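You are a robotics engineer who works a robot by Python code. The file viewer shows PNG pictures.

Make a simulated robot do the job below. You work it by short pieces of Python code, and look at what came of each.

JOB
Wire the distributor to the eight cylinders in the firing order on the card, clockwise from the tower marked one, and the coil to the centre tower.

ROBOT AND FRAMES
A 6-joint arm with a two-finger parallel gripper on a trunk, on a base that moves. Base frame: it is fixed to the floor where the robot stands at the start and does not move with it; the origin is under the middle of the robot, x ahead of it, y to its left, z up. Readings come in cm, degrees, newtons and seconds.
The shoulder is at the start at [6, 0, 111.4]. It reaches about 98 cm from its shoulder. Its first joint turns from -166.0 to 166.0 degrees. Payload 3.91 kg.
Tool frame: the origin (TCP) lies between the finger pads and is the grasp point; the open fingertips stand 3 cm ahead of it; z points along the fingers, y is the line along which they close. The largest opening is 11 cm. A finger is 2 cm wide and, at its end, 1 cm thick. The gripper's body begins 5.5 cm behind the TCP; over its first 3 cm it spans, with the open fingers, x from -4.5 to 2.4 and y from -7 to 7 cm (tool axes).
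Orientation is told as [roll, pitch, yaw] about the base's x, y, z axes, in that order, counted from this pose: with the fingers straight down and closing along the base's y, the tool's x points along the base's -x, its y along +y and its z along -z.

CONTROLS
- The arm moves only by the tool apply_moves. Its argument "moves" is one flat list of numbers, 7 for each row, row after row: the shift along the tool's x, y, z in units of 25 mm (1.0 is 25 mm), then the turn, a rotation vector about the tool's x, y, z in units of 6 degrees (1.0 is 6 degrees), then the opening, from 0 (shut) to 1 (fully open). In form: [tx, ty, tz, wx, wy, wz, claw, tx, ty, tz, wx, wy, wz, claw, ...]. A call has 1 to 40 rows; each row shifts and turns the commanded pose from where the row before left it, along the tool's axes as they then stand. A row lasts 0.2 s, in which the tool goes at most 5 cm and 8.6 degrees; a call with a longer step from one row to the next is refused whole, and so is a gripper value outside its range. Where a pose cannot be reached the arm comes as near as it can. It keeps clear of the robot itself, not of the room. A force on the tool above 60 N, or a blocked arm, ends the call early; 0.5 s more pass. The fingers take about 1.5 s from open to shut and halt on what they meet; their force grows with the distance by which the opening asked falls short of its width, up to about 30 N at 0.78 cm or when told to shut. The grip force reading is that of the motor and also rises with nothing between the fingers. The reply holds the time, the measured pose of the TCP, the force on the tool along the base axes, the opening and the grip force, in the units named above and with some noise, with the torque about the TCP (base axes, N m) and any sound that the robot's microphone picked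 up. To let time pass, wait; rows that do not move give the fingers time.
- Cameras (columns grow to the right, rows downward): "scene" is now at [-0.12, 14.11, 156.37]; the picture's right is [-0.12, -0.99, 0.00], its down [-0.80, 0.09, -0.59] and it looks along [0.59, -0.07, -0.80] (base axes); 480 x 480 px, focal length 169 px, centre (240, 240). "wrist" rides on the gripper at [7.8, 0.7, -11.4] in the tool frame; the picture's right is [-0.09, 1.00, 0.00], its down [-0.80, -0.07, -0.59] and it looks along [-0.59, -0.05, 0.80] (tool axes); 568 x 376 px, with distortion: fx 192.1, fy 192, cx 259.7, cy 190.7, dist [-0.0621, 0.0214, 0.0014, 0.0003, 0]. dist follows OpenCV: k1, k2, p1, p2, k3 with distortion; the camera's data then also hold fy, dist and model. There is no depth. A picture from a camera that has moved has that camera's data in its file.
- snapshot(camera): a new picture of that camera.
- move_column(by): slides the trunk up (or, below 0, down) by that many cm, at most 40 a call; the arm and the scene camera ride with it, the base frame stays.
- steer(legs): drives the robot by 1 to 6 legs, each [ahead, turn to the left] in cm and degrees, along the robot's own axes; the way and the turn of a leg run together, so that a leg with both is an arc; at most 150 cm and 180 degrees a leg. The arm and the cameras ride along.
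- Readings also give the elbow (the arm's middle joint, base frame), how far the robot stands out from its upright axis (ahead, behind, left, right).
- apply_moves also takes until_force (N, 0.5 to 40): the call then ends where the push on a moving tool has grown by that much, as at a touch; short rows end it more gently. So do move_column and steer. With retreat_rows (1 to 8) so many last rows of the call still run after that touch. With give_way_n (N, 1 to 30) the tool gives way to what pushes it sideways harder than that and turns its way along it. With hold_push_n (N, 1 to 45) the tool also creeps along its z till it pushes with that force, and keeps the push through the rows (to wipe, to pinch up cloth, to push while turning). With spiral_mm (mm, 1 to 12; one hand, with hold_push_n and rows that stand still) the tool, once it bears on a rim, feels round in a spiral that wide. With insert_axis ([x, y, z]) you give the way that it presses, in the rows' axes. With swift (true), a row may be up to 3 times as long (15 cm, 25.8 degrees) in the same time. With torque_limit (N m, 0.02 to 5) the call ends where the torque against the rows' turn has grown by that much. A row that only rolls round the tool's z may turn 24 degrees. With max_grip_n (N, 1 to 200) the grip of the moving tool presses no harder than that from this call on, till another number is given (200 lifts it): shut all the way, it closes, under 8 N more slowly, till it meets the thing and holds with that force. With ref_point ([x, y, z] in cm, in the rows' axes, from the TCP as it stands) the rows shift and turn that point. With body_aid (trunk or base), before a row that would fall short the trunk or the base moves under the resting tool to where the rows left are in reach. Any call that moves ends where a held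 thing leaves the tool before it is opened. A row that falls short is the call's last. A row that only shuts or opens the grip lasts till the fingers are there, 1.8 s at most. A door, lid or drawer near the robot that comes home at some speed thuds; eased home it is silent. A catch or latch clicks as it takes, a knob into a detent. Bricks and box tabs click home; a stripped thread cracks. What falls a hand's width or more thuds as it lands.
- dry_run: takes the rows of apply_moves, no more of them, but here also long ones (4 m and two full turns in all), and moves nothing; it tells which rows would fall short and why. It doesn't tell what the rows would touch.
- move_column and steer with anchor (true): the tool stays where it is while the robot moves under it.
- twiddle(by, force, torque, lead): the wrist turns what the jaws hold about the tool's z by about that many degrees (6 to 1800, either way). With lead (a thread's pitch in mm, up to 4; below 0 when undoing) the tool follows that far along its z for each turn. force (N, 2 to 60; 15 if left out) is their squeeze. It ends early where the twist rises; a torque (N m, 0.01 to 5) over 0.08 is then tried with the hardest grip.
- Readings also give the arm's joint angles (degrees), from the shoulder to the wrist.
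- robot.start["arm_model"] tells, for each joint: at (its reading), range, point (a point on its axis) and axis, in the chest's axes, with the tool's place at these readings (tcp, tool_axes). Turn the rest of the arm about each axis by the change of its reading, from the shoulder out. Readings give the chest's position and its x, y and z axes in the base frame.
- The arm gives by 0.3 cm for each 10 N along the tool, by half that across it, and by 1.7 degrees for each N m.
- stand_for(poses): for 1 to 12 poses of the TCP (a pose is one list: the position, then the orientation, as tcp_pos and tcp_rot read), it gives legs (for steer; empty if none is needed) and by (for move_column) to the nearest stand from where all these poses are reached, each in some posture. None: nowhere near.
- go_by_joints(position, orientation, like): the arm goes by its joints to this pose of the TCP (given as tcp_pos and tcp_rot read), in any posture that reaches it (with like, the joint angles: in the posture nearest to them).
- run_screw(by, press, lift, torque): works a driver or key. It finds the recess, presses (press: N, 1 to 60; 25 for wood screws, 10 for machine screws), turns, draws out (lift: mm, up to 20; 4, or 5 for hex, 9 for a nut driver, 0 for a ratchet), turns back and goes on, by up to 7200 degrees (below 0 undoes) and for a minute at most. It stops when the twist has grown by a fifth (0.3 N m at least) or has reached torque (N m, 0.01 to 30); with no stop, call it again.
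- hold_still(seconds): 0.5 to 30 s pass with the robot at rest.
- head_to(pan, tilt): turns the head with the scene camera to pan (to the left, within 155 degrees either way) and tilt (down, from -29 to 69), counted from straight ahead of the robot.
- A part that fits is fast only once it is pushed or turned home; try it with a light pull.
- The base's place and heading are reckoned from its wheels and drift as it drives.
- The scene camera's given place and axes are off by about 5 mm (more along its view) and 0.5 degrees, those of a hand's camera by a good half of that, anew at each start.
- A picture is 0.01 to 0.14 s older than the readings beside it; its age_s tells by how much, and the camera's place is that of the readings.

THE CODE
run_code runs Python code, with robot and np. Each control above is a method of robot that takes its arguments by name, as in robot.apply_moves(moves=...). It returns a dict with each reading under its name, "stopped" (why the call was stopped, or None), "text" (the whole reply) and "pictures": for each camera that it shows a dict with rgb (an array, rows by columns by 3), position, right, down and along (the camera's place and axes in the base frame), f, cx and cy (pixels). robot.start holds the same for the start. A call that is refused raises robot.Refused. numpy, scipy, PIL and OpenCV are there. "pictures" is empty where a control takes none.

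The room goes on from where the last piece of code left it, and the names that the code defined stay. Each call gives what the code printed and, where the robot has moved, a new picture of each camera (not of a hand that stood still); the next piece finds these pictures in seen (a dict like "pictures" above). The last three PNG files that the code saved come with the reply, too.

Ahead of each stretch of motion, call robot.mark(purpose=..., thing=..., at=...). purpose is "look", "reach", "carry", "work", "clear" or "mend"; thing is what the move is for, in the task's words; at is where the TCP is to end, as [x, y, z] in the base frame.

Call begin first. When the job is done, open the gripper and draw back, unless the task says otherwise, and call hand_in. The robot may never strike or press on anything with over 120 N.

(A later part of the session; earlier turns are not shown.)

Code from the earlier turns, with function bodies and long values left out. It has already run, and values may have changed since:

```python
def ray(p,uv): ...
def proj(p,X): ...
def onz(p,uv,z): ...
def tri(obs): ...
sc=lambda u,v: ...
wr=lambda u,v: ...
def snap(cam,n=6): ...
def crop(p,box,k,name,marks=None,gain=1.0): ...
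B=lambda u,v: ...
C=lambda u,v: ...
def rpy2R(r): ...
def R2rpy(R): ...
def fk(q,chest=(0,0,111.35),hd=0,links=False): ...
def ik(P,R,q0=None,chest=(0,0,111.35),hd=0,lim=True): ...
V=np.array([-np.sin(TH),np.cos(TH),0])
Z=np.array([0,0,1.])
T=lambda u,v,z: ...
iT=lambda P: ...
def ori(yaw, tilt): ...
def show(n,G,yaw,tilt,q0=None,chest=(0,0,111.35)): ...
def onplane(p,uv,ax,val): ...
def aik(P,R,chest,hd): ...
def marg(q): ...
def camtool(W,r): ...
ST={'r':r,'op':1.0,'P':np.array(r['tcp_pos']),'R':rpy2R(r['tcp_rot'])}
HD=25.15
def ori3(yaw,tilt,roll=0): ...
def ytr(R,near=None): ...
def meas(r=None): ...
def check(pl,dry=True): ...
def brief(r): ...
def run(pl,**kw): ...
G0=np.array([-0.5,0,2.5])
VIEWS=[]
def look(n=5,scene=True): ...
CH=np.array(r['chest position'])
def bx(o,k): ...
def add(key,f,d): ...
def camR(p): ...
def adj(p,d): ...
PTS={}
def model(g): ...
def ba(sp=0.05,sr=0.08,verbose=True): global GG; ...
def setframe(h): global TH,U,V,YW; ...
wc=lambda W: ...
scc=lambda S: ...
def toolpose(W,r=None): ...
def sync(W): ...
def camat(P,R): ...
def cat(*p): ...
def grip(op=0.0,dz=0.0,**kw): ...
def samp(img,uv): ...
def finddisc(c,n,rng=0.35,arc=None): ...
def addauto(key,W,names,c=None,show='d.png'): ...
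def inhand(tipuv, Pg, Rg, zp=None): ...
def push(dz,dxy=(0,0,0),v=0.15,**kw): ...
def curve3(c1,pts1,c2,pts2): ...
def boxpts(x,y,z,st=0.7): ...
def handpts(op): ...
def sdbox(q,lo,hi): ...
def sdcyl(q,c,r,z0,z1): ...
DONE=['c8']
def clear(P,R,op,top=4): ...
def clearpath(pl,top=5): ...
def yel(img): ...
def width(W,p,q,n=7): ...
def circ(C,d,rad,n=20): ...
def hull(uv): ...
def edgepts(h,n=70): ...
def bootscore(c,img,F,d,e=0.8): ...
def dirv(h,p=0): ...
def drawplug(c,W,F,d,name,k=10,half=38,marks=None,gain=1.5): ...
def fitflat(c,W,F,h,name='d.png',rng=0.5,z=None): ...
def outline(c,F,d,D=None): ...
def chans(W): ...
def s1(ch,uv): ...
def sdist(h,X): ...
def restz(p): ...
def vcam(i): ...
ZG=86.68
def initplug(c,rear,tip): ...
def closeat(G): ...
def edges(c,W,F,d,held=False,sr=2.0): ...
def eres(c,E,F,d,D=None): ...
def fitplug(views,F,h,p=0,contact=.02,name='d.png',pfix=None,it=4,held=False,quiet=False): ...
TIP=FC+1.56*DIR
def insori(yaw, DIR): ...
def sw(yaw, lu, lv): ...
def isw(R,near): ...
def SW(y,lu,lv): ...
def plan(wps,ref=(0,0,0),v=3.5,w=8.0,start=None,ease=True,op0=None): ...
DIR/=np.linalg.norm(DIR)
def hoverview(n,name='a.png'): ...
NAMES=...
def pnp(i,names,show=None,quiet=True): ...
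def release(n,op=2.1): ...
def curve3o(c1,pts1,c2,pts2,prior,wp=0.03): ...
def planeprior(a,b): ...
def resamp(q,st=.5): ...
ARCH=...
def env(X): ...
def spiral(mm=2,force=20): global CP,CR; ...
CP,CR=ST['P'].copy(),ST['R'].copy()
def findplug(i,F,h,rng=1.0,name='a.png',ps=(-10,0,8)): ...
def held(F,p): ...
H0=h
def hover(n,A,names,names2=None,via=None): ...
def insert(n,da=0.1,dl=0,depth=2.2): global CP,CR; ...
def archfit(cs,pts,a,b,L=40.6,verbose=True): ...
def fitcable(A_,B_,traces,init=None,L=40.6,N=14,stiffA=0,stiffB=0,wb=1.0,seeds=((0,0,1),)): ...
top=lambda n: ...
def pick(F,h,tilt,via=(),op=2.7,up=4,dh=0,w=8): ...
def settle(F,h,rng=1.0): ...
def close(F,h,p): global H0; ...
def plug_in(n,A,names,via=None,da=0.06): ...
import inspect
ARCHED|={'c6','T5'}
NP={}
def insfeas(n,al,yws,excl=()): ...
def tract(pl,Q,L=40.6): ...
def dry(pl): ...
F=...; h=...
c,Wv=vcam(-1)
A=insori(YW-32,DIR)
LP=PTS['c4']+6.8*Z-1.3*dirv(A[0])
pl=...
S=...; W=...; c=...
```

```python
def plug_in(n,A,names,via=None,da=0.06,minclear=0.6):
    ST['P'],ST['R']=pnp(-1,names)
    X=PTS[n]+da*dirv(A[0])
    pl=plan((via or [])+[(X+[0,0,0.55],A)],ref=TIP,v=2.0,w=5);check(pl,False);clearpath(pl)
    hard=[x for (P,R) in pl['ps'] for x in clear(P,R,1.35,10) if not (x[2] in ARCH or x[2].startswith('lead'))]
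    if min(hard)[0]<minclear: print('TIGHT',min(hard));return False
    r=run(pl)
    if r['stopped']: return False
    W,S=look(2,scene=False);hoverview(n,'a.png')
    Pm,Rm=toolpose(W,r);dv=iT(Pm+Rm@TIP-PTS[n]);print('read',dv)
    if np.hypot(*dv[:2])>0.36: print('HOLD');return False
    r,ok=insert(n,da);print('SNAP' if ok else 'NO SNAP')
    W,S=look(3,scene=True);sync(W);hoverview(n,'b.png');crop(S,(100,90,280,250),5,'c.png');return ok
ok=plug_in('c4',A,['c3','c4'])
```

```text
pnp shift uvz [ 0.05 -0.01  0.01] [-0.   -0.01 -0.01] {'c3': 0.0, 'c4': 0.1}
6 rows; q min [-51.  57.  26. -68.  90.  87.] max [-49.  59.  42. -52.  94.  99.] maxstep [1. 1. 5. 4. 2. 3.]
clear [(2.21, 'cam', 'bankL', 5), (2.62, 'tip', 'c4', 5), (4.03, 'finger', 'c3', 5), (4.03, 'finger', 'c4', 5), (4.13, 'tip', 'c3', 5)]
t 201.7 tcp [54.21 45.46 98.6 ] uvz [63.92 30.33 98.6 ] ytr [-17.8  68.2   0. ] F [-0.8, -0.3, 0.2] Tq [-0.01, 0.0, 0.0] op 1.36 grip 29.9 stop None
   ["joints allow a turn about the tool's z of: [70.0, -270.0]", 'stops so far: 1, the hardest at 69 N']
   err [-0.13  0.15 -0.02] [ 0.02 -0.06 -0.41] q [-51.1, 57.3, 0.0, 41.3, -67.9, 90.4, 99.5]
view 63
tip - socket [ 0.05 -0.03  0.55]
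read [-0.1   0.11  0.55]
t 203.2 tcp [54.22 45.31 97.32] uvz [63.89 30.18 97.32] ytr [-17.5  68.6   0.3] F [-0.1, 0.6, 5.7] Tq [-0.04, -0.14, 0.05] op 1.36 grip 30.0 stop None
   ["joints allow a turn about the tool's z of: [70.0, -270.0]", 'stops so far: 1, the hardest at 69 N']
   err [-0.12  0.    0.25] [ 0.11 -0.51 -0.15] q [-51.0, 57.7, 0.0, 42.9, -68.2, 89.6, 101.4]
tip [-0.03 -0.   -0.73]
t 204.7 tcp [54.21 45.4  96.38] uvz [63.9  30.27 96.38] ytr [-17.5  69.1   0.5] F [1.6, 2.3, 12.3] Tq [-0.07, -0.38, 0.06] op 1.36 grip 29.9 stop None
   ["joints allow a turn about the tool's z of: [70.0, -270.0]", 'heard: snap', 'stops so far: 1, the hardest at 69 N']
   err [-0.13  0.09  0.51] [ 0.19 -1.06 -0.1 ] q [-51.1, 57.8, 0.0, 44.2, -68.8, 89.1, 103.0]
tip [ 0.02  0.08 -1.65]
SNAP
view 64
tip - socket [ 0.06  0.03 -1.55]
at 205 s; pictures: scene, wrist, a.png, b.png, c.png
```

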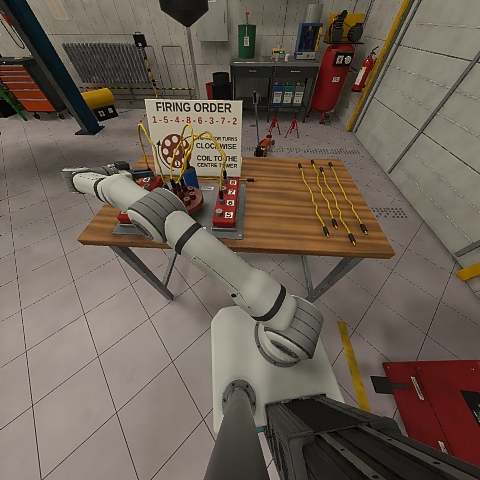

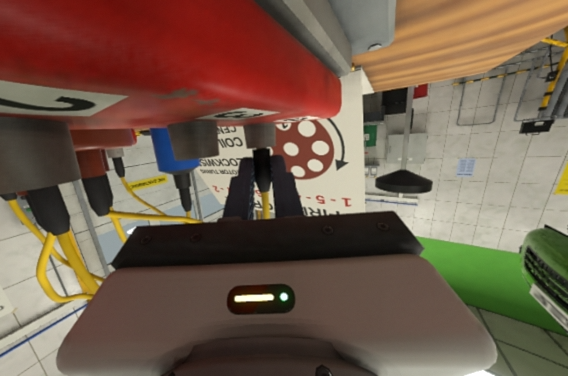

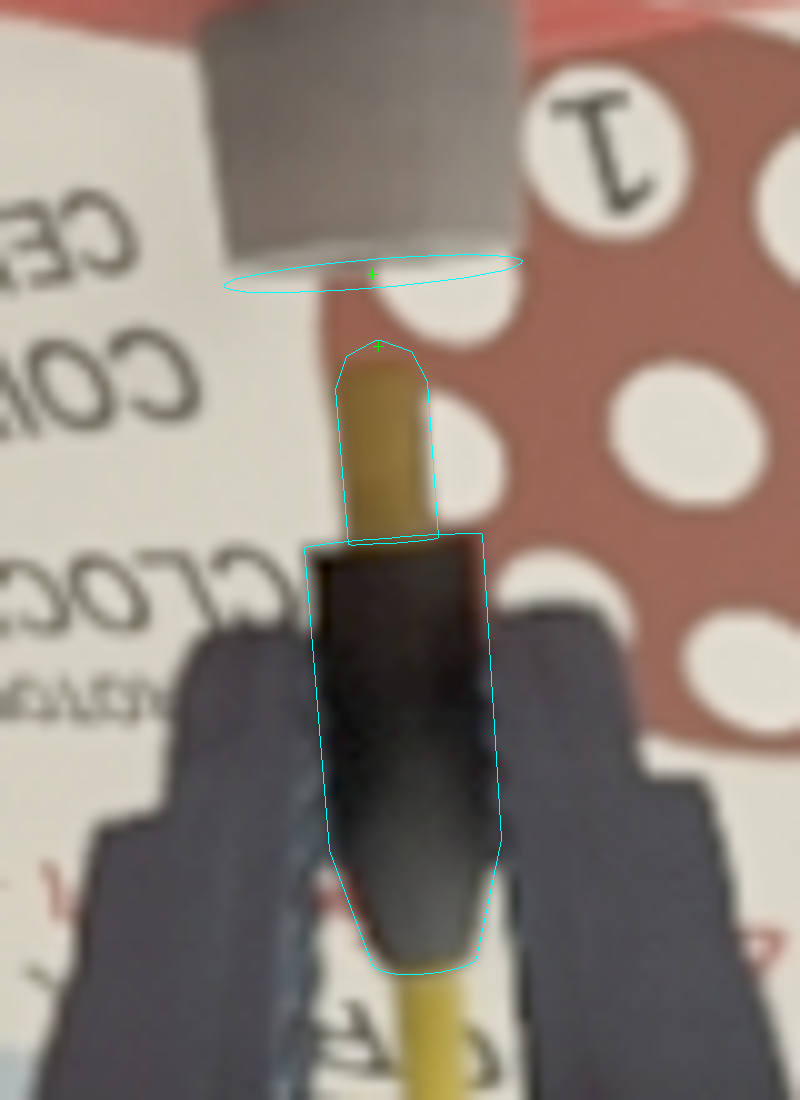

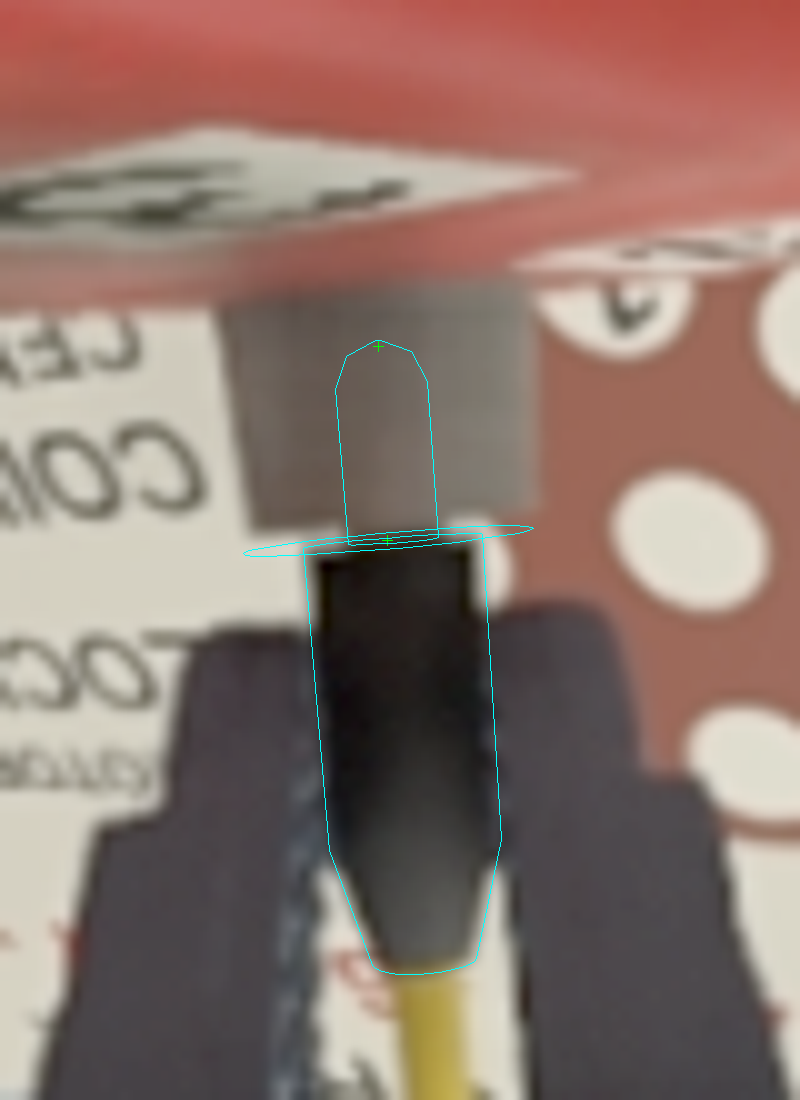

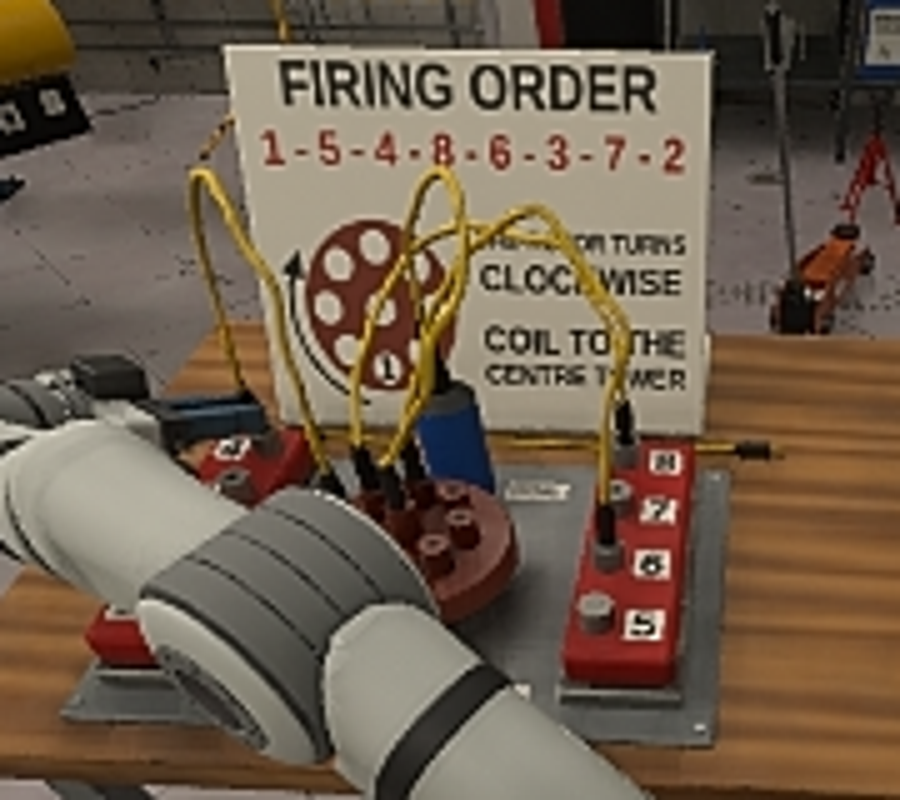

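```python
W=snap('wrist',10)
print(iT(camat(ST['P'],ST['R'])['position']) if 'position' in camat(ST['P'],ST['R']) else camat(ST['P'],ST['R']).keys())
crop(W,(0,120,200,240),6,'a.png',gain=1.5)
print(iT(vcam(49)[0]['position']),iT(vcam(52)[0]['position']),iT(vcam(58)[0]['position']))
crop(VIEWS[49]['W'],(130,120,350,215),6,'b.png',gain=2.0)
crop(VIEWS[52]['W'],(90,20,350,215),5,'c.png',gain=2.0)
```

```text
[52.74 37.79 93.11]
[59.09 -2.62 97.95] [61.91 -8.26 98.31] [ 38.89  20.56 100.59]
at 205 s; pictures: a.png, b.png, c.png
```

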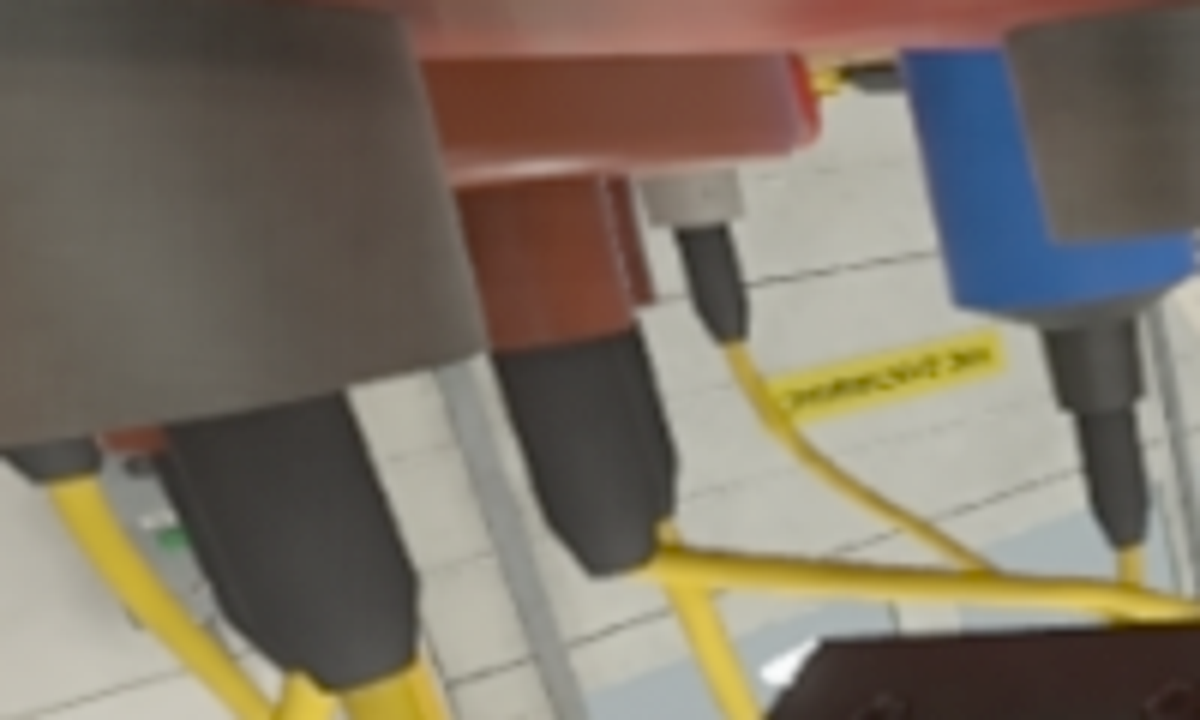

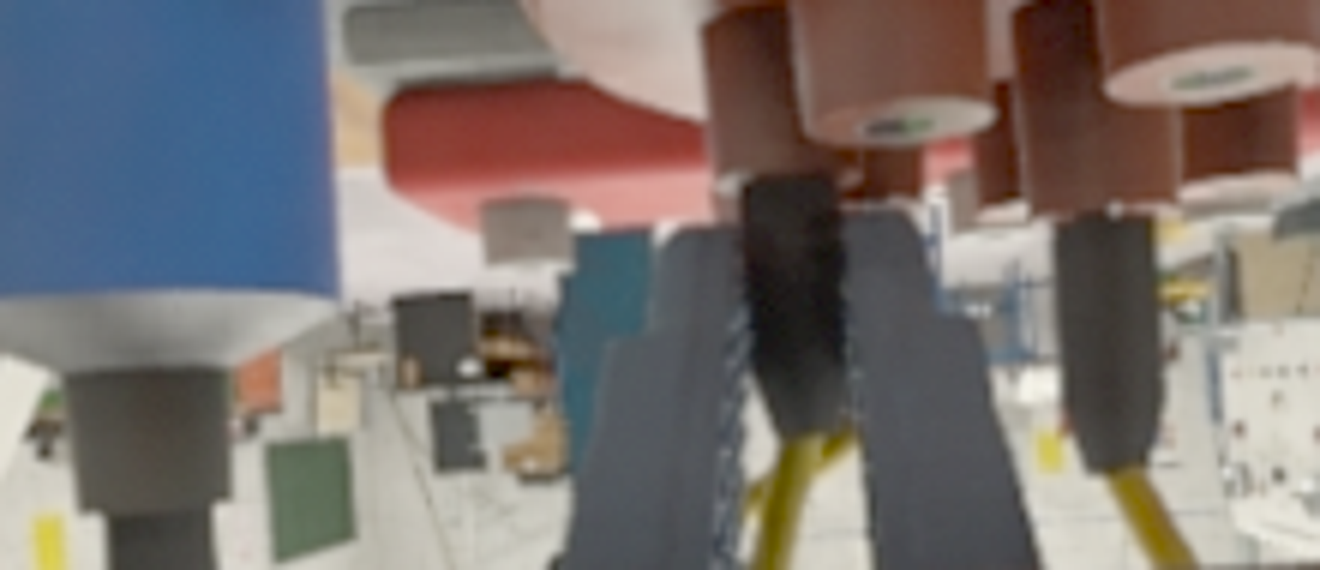

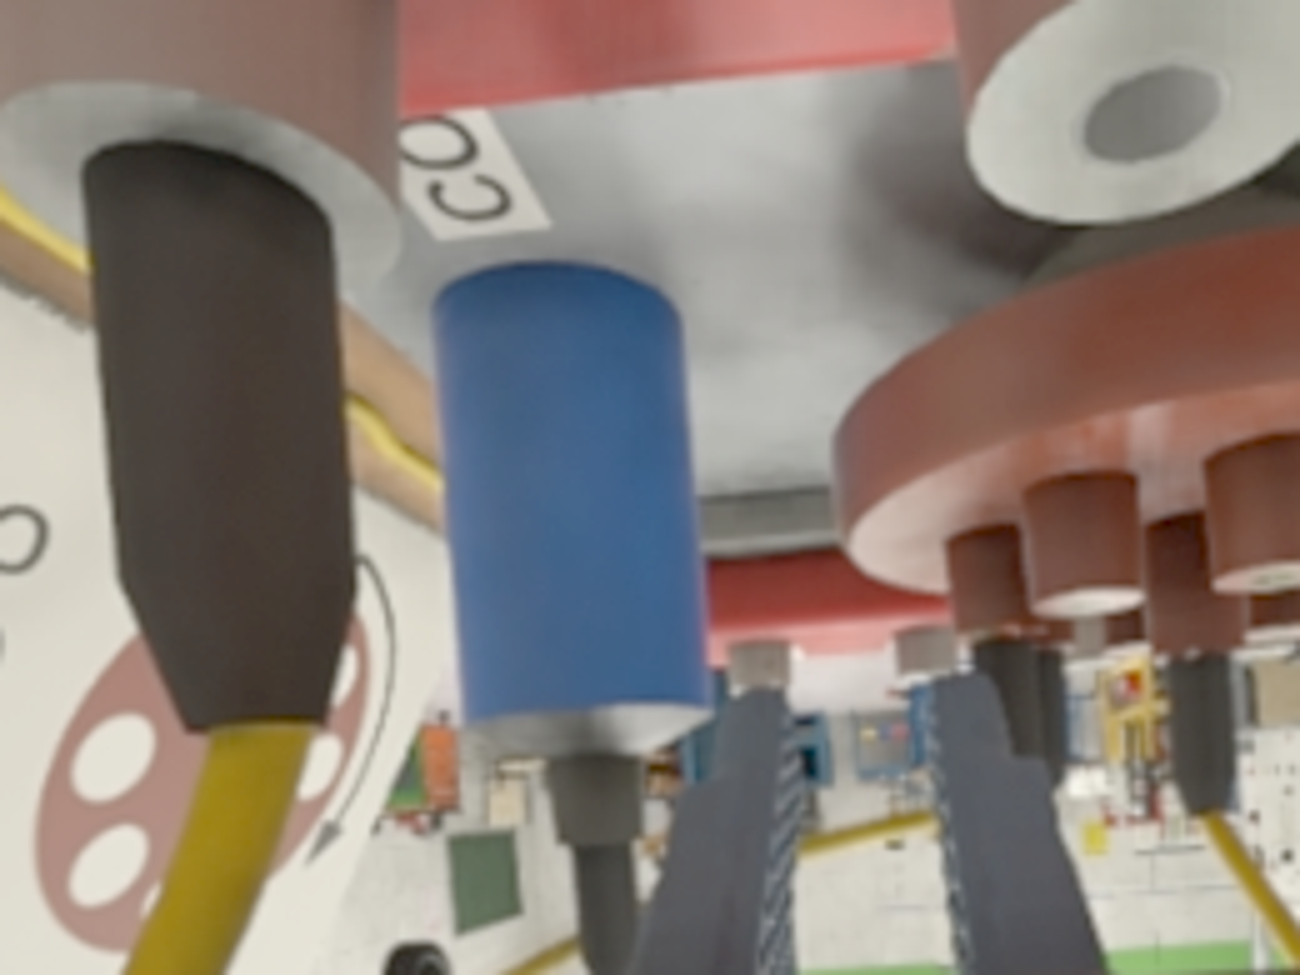

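```python
R=CR;rows=np.array([np.r_[R.T@np.array([0,0,-0.2])/2.5,0,0,0,0]]*3)
robot.mark(purpose='work',thing='press the plug home in cylinder 4',at=(ST['P']-0.2*Z).tolist())
r=run(dict(rows=rows,ps=[(CP-[0,0,.6],CR)]*3,yaw=ST['yaw']),until_force=14)
W,S=look(5,scene=False);P,R_=toolpose(W,r);print(iT(P+R_@TIP-PTS['c4']))
crop(W,(222,95,302,205),10,'a.png',gain=1.7)
```

```text
t 205.6 tcp [54.19 45.39 96.25] uvz [63.88 30.26 96.25] ytr [-17.4  69.3   0.7] F [3.3, 4.7, 20.4] Tq [-0.13, -0.5, 0.09] op 1.36 grip 30.2 stop None
   ["joints allow a turn about the tool's z of: [60.0, -270.0]", 'stops so far: 1, the hardest at 69 N']
   err [-0.15  0.08  0.98] [ 0.33 -1.32 -0.04] q [-51.1, 57.9, 0.0, 44.5, -69.0, 88.9, 103.5]
view 65
[ 0.11 -0.04 -1.67]
at 206 s; pictures: scene, wrist, a.png
```

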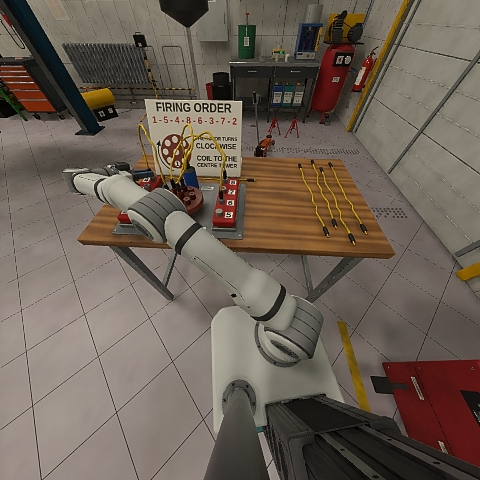

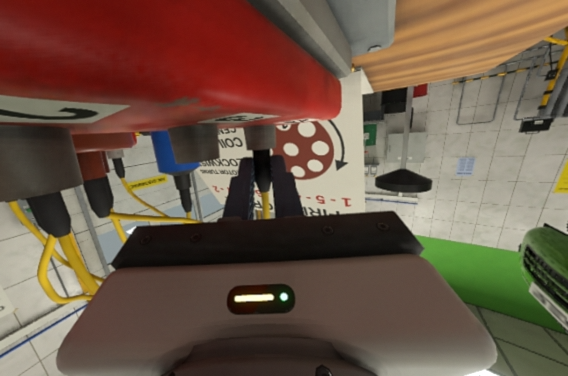

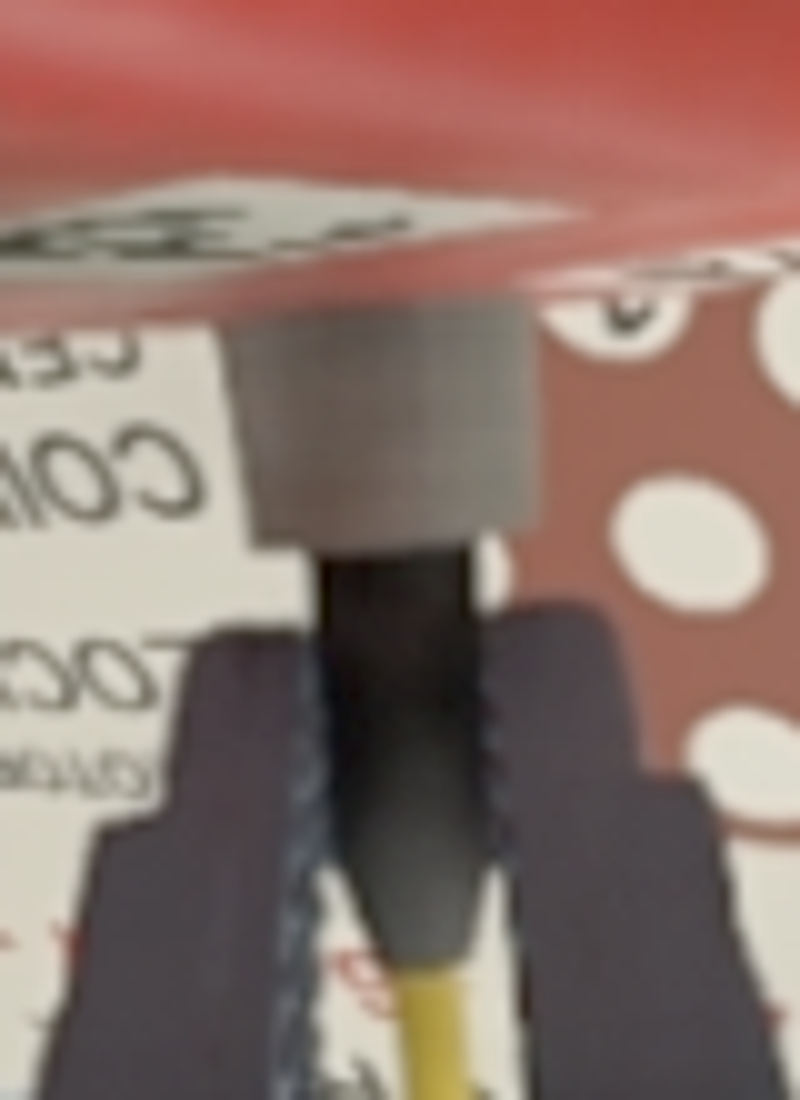

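```python
def release(n,op=2.1,up=1.0):
    robot.mark(purpose='clear',thing='plug in '+NAMES[n],at=(ST['P']-4*ST['R'][:,2]).tolist())
    R=CR;rows=np.array([np.r_[R.T@np.array([0,0,up])/2.5,0,0,0,0],np.r_[0,0,0,0,0,0,op/11]])
    r=run(dict(rows=rows,ps=[(CP+[0,0,up],CR)]*2,yaw=ST['yaw']));ST['P'],ST['R']=meas(r)
    if n not in DONE: DONE.append(n)
CP=CP-0.6*Z
release('c4')
g=ST['P']+ST['R']@G0
F5,h5=NP['L5']
via=[(g-4.5*ST['R'][:,2]+[0,0,.4],(A[0],A[1]-4),2.1),(T(53,33,101),(-13,52),2.1),(T(42,21,105),(0,24),2.4),(T(40,-8,104),(12,-10),2.8),(T(44.5,-34,95),(17,-26),2.8)]
pl=pick(F5,h5,33,via=via,op=2.8)
if dry(pl):
    robot.mark(purpose='reach',thing='near plug of the next lead',at=pl['ps'][-1][0].tolist())
    r=run(pl)
    if not r['stopped']:
        F,h,p=settle(F5,h5)
        S=snap('scene',8);VIEWS[-1]['S']=S
        crop(S,(110,100,260,230),7,'b.png')
```

```text
t 206.5 tcp [54.35 45.39 96.32] uvz [64.04 30.22 96.32] ytr [-17.6  68.5  -0.1] F [0.1, -0.8, -1.0] Tq [0.0, 0.03, 0.01] op 2.04 grip 0.1 stop None
   ["joints allow a turn about the tool's z of: [70.0, -270.0]", 'stops so far: 1, the hardest at 69 N']
   err [0.01 0.08 0.05] [-0.18 -0.31 -0.19] q [-51.0, 57.7, 0.0, 44.2, -68.2, 89.0, 102.4]
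28 rows; q min [-60. -10.  38. -66.  78. -20.] max [ 31.  58. 114.   5.  94. 100.] maxstep [7. 8. 9. 7. 4. 8.]
clear [(0.19, 'tip', 'table', 27), (0.72, 'tip', 'plug c4', 0), (1.24, 'tip', 'lead c4', 0), (1.53, 'tip', 'c4', 0), (2.28, 'tip', 'c3', 0)]
every row is in reach
t 212.6 tcp [ 55.6  -27.19  89.02] uvz [ 46.95 -40.33  89.02] ytr [ 17.7 -33.1   0.3] F [0.0, 0.3, 5.0] Tq [-0.05, 0.05, -0.02] op 2.85 grip 0.1 stop None
   ["joints allow a turn about the tool's z of: [190.0, -150.0]", 'stops so far: 1, the hardest at 69 N']
   err [-0.29  0.19 -0.15] [ 0.21  0.17 -0.01] q [30.4, 19.0, 0.0, 109.4, -12.2, 82.9, -18.1]
view 66
plug front [ 44.33 -40.67  86.72] heading from u -177.1 pitch 1.3 above rest -0.00 rms 0.140 [105]
G0 [ 46.03 -40.42  86.7 ] wanted [ 46.25 -40.58  86.72]
at 213 s; pictures: scene, wrist, a.png, b.png
```

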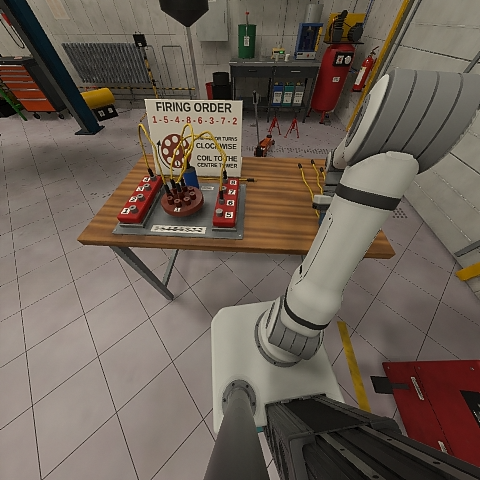

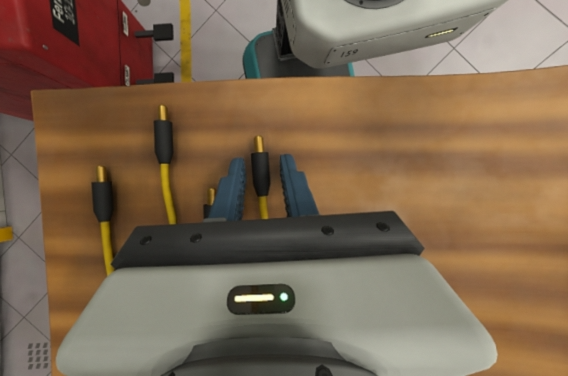

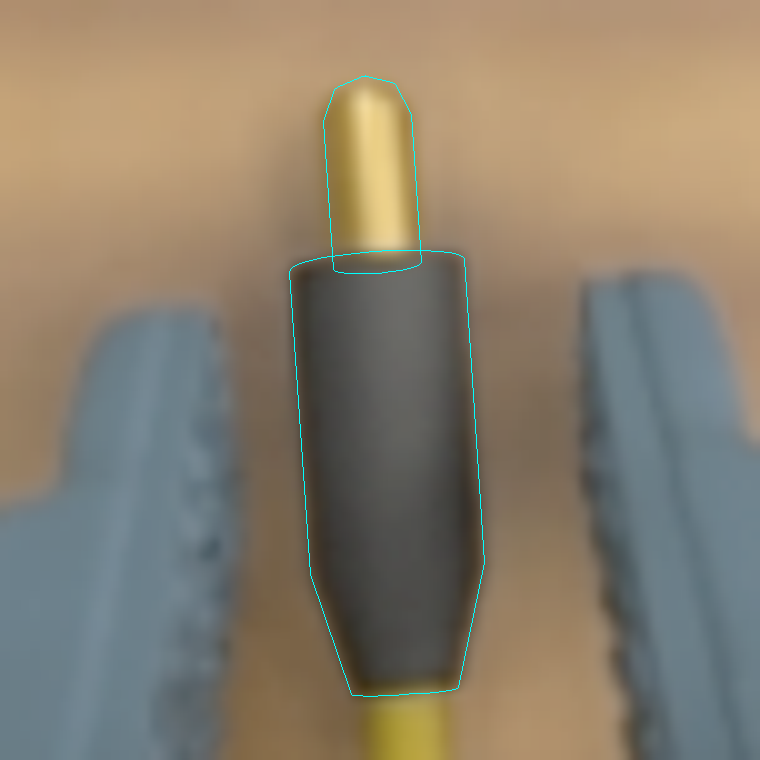

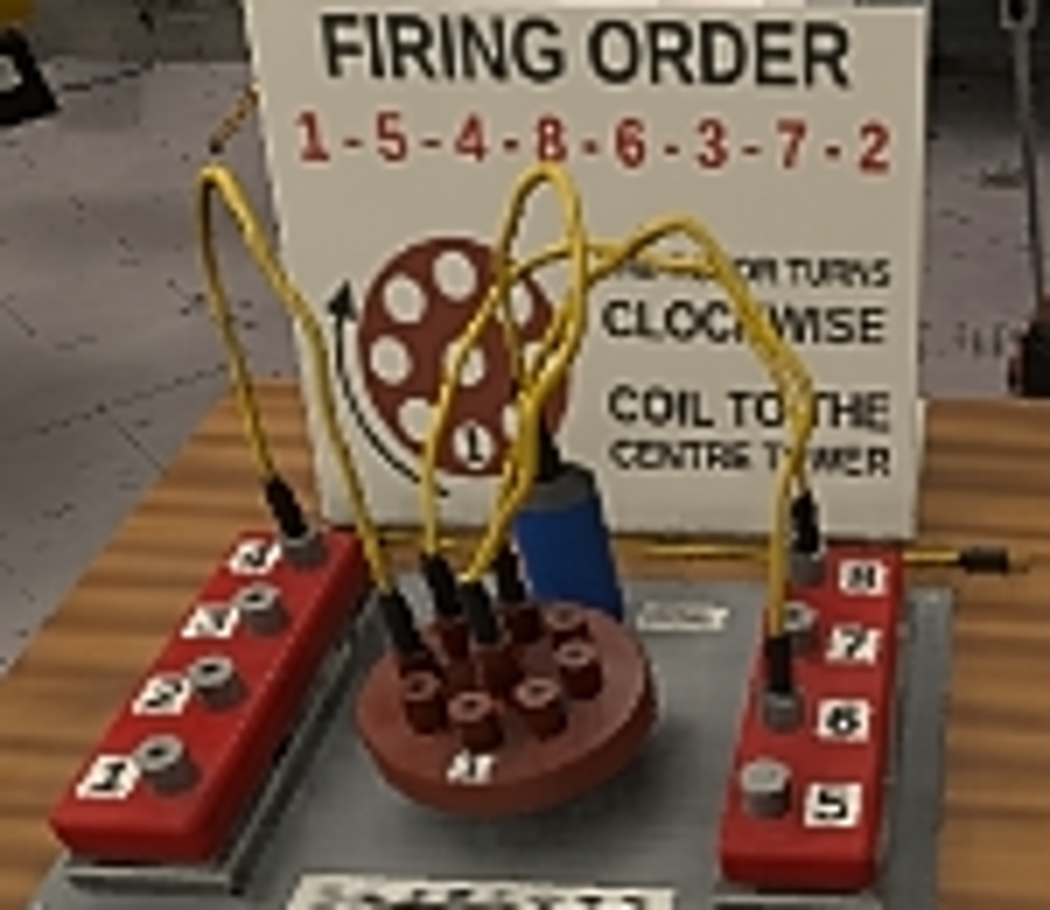

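```python
def close(F,h,p,dz=0.06):
    global H0
    G=F-1.92*dirv(h);G[2]=ZG+dz;H0=h
    r=closeat(G);W,S=look(scene=False);sync(W);F=F.copy();F[2]=restz(p);held(F,p);return 1.2<r['opening']<1.45
print(close(F,h,0,0.12))
cs=scc(VIEWS[66]['S'])
tr=np.array([(380,570),(350,470),(325,380),(308,320),(270,265),(235,205),(212,172),(205,220),(220,310),(245,400),(268,470)])/7+[110,100]-.5
cw=vcam(65)[0];tw=np.array([(68,242),(78,265),(90,290)]);tw2=np.array([(266,198),(266.5,216)])
X4=fitcable(top('T3'),top('c4'),[(cs,tr,.7),(cw,tw,4),(cw,tw2,2)],N=16,stiffA=1,stiffB=1,seeds=((0,0,1),(-.4,.4,1)))
ARCH['a4']=resamp(iT(X4));ARCHED|={'c4','T3'}
for yw in (10,16,22,28,34):
    A=insori(YW+yw,DIR);R=ori3(*A);P=PTS['T6']-1.7*Z-R@TIP;print(yw,[x for x in clear(P,R,2.1,8) if x[2]!='T6'][:6],aik(P,R,CH,HD).round(0))
```

```text
t 213.3 tcp [ 55.83 -27.38  89.11] uvz [ 47.13 -40.57  89.11] ytr [ 17.6 -33.3   0. ] F [-0.5, -0.7, 0.4] Tq [-0.04, 0.02, 0.02] op 1.36 grip 30.3 stop None
   ["joints allow a turn about the tool's z of: [190.0, -150.0]", 'stops so far: 1, the hardest at 69 N']
   err [-0.06 -0.05 -0.06] [-0.3   0.04 -0.1 ] q [30.4, 19.3, 0.0, 108.9, -12.5, 83.1, -18.0]
view 67
held shift [0.06 0.01] FC [1.07 0.01 3.5 ] DIR [0.84 0.   0.55] alpha 56.7 face beyond finger corner 0.39 axis over low corner 0.63
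True
cost 8.7 [[54.6, 17.9, 98.6], [54.6, 18.0, 101.1], [54.8, 17.8, 103.6], [55.3, 17.7, 106.1], [56.1, 17.8, 108.5], [57.2, 18.3, 110.8], [58.4, 19.5, 112.7], [60.0, 21.0, 114.0], [61.9, 22.5, 114.5], [63.7, 24.1, 113.7], [65.1, 25.5, 112.1], [65.9, 26.6, 110.0], [66.3, 27.5, 107.6], [66.4, 28.1, 105.2], [66.3, 28.5, 102.7], [66.2, 28.7, 100.1], [66.2, 28.8, 97.6]]
10 [(-0.18, 'body', 'ac'), (0.36, 'finger', 'plug TC'), (0.58, 'finger', 'ac'), (0.72, 'tip', 'plug T5'), (0.79, 'tip', 'TC'), (0.86, 'tip', 'plug TC')] [-40.   7. 121. -86.  33. 110.]
16 [(-0.24, 'body', 'ac'), (0.61, 'finger', 'plug TC'), (0.88, 'tip', 'plug T5'), (0.9, 'tip', 'TC'), (0.92, 'finger', 'ac'), (1.09, 'finger', 'TC')] [-37.   5. 123. -92.  26. 111.]
22 [(-0.21, 'body', 'ac'), (0.81, 'finger', 'plug TC'), (1.03, 'tip', 'TC'), (1.06, 'tip', 'plug T5'), (1.22, 'finger', 'ac'), (1.3, 'finger', 'TC')] [ -35.    4.  125. -100.   19.  113.]
28 [(-0.13, 'body', 'ac'), (1.02, 'finger', 'plug TC'), (1.17, 'tip', 'TC'), (1.27, 'tip', 'plug T5'), (1.33, 'tip', 'T7'), (1.47, 'tip', 'plug TC')] [ -32.    3.  126. -112.   13.  121.]
34 [(-0.08, 'body', 'ac'), (1.23, 'tip', 'T7'), (1.28, 'finger', 'plug TC'), (1.28, 'tip', 'TC'), (1.48, 'tip', 'plug T5'), (1.58, 'tip', 'plug TC')] [ -28.    3.  126. -144.    7.  147.]
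at 213 s; pictures: scene, wrist, a.png
```

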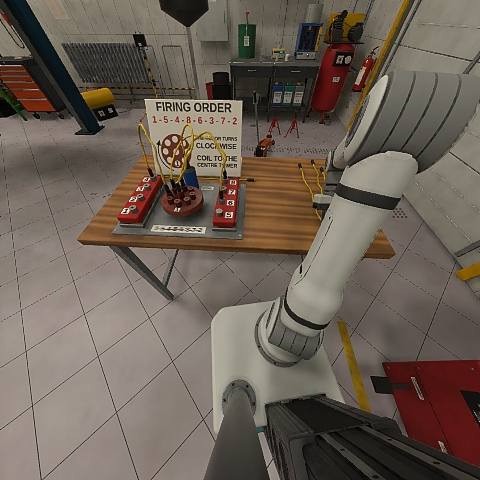

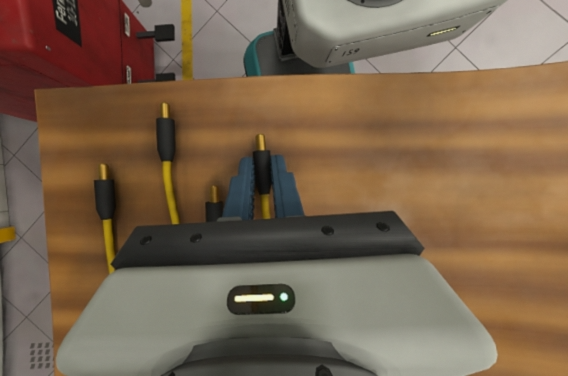

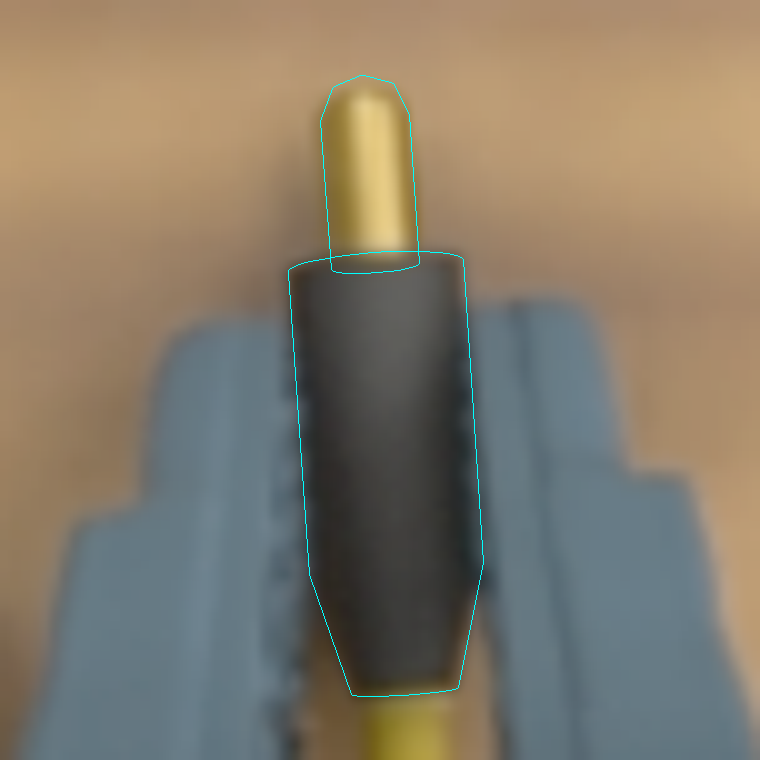

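```python
A=insori(YW+19,DIR)
LP=PTS['T6']+5.7*Z-0.8*dirv(A[0])-0.3*V
pl=plan([(T(44,-40,92),(17,-33)),(T(38,-30,101),(18,-28)),(T(39,-12,102),(22,-4)),(T(45,0.5,101.3),(28,26)),(T(52,5.8,101),(32,42)),(LP,(A[0],48,0))],ref=G0,v=4.0,w=8)
check(pl,False);clearpath(pl,6);print(tract(pl,(88,-38))[-1])
if dry(pl):
    robot.mark(purpose='carry',thing='plug to the sixth tower clockwise (cylinder 3)',at=(PTS['T6']+0.55*Z-ori3(*A)@TIP).tolist())
    r=run(pl);W,S=look();sync(W)
    c=camat(ST['P'],ST['R'])
    nm=['T1','T2','T6','T7','T8','c1','c2','c3','c5','c7']
    crop(W,(110,0,420,230),4,'a.png',marks=proj(c,[PTS[n] for n in nm]),gain=1.4)
    crop(S,(100,90,280,250),5,'b.png')
```

```text
19 rows; q min [-36. -16. 109. -49.  26. -19.] max [ 31.  17. 122.   2.  99.  65.] maxstep [8. 5. 2. 9. 9. 7.]
clear [(-0.25, 'finger', 'ac', 18), (-0.04, 'body', 'ac', 17), (0.75, 'tip', 'ac', 17), (1.9, 'tip', 'plug TC', 18), (1.97, 'tip', 'table', 0), (2.61, 'tip', 'a6', 18)]
[ 61.99 -21.88 -82.08]
every row is in reach
t 217.5 tcp [ 50.99  22.65 102.04] uvz [ 55.05   9.07 102.04] ytr [33.5 48.1  0. ] F [-0.7, -0.5, -0.3] Tq [0.01, 0.0, 0.0] op 1.36 grip 29.6 stop None
   ["joints allow a turn about the tool's z of: [110.0, -230.0]", 'stops so far: 1, the hardest at 69 N']
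   err [ 0.2  -0.03  0.06] [ 0.06 -0.08 -0.1 ] q [-34.6, 1.0, 0.0, 116.6, -49.0, 25.7, 64.3]
view 68
at 219 s; pictures: scene, wrist, a.png, b.png
```

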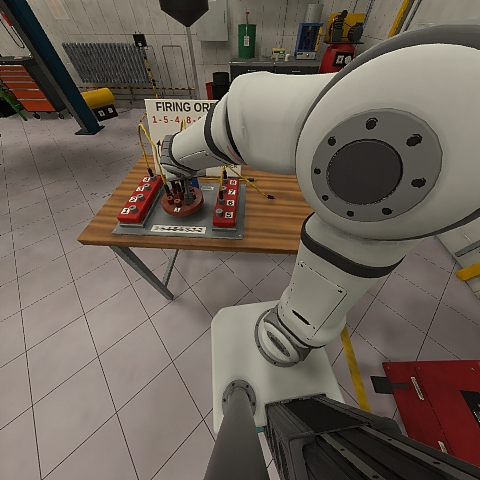

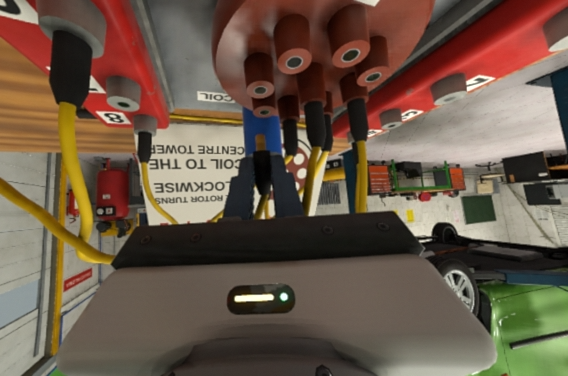

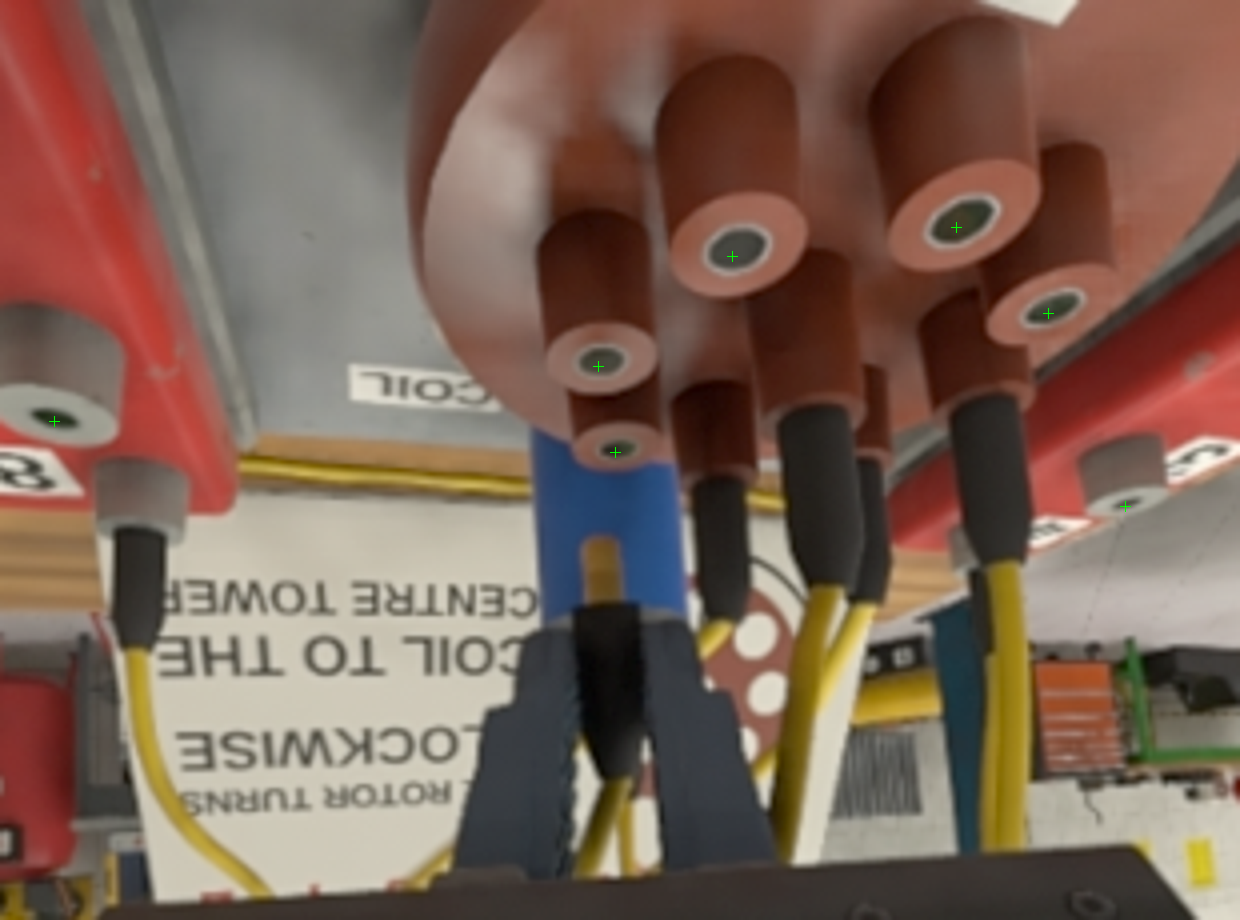

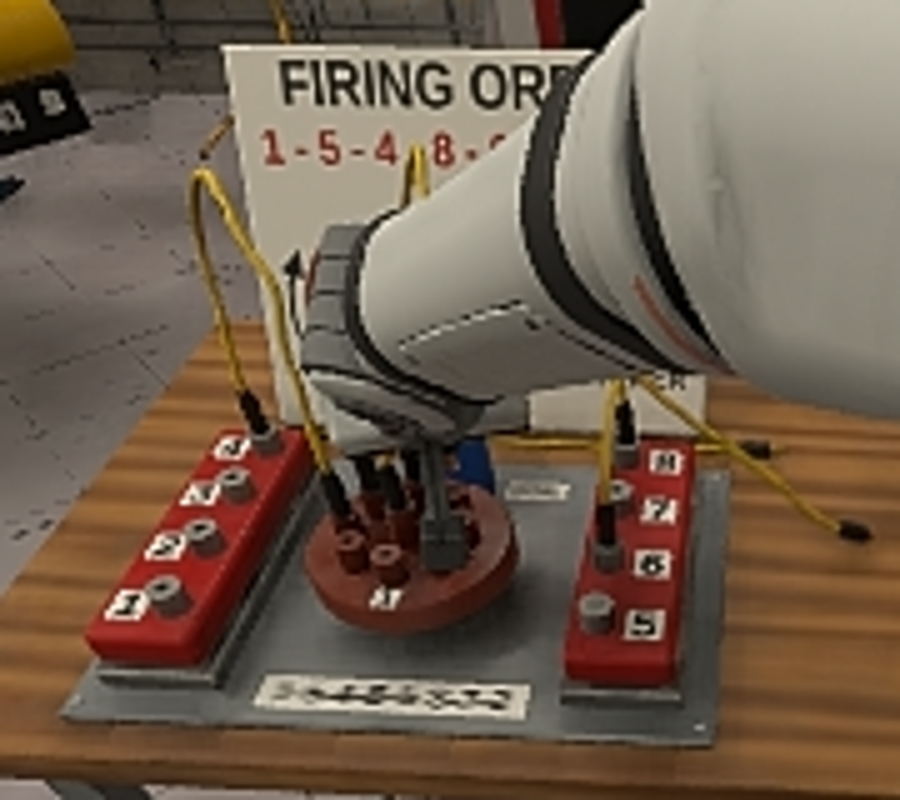

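```python
insert.__defaults__=(0.1,0,2.7)
ok=plug_in('T6',A,['T1','T2','T6','T7','T8','c2','c3','c7'])
```

```text
pnp shift uvz [ 0.06 -0.05  0.05] [0.06 0.04 0.05] {'T1': 0.1, 'T2': 0.1, 'T6': 0.1, 'T7': 0.1, 'T8': 0.2, 'c2': 0.1, 'c3': 0.1, 'c7': 0.0}
4 rows; q min [-36.   1. 118. -87.  22.  70.] max [-35.   3. 122. -55.  24. 102.] maxstep [ 1.  1.  2. 15.  2. 15.]
clear [(-0.2, 'finger', 'ac', 0), (-0.18, 'body', 'ac', 1), (1.11, 'tip', 'ac', 0), (1.19, 'finger', 'plug TC', 3), (1.21, 'tip', 'plug T5', 3)]
t 223.2 tcp [51.06 23.5  99.79] uvz [55.33  9.87 99.79] ytr [33.5 56.4 -0.1] F [0.8, 0.4, -0.4] Tq [-0.03, -0.01, -0.02] op 1.36 grip 29.9 stop None
   ["joints allow a turn about the tool's z of: [70.0, -270.0]", 'stops so far: 1, the hardest at 69 N']
   err [-0.25  0.14 -0.11] [-0.2   0.2  -0.08] q [-36.4, 2.8, 0.0, 122.3, -86.1, 23.1, 102.1]
view 69
tip - socket [0.06 0.02 0.55]
read [-0.17  0.19  0.5 ]
t 225.3 tcp [50.94 23.28 99.01] uvz [55.16  9.69 99.01] ytr [33.5 57.3  0.3] F [-0.9, -0.1, 3.5] Tq [0.08, 0.02, 0.0] op 1.36 grip 29.9 stop stopped in row 6: the force on the tool changed by as much as was asked; the commanded pose now lies on the row's line, as far along as the tool got
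   ["joints allow a turn about the tool's z of: [60.0, -280.0]", 'stops so far: 1, the hardest at 69 N', "stopped in row 6: the force on the tool changed by as much as was asked; the commanded pose now lies on the row's line, as far along as the tool got"]
   err [0. 0. 0.] [0. 0. 0.] q [-36.4, 3.3, 0.0, 123.7, -92.4, 23.2, 108.9]
tip [-0.28  0.07 -0.31]
NO SNAP
view 70
tip - socket [-0.15  0.1  -0.25]
at 225 s; pictures: scene, wrist, a.png, b.png, c.png
```

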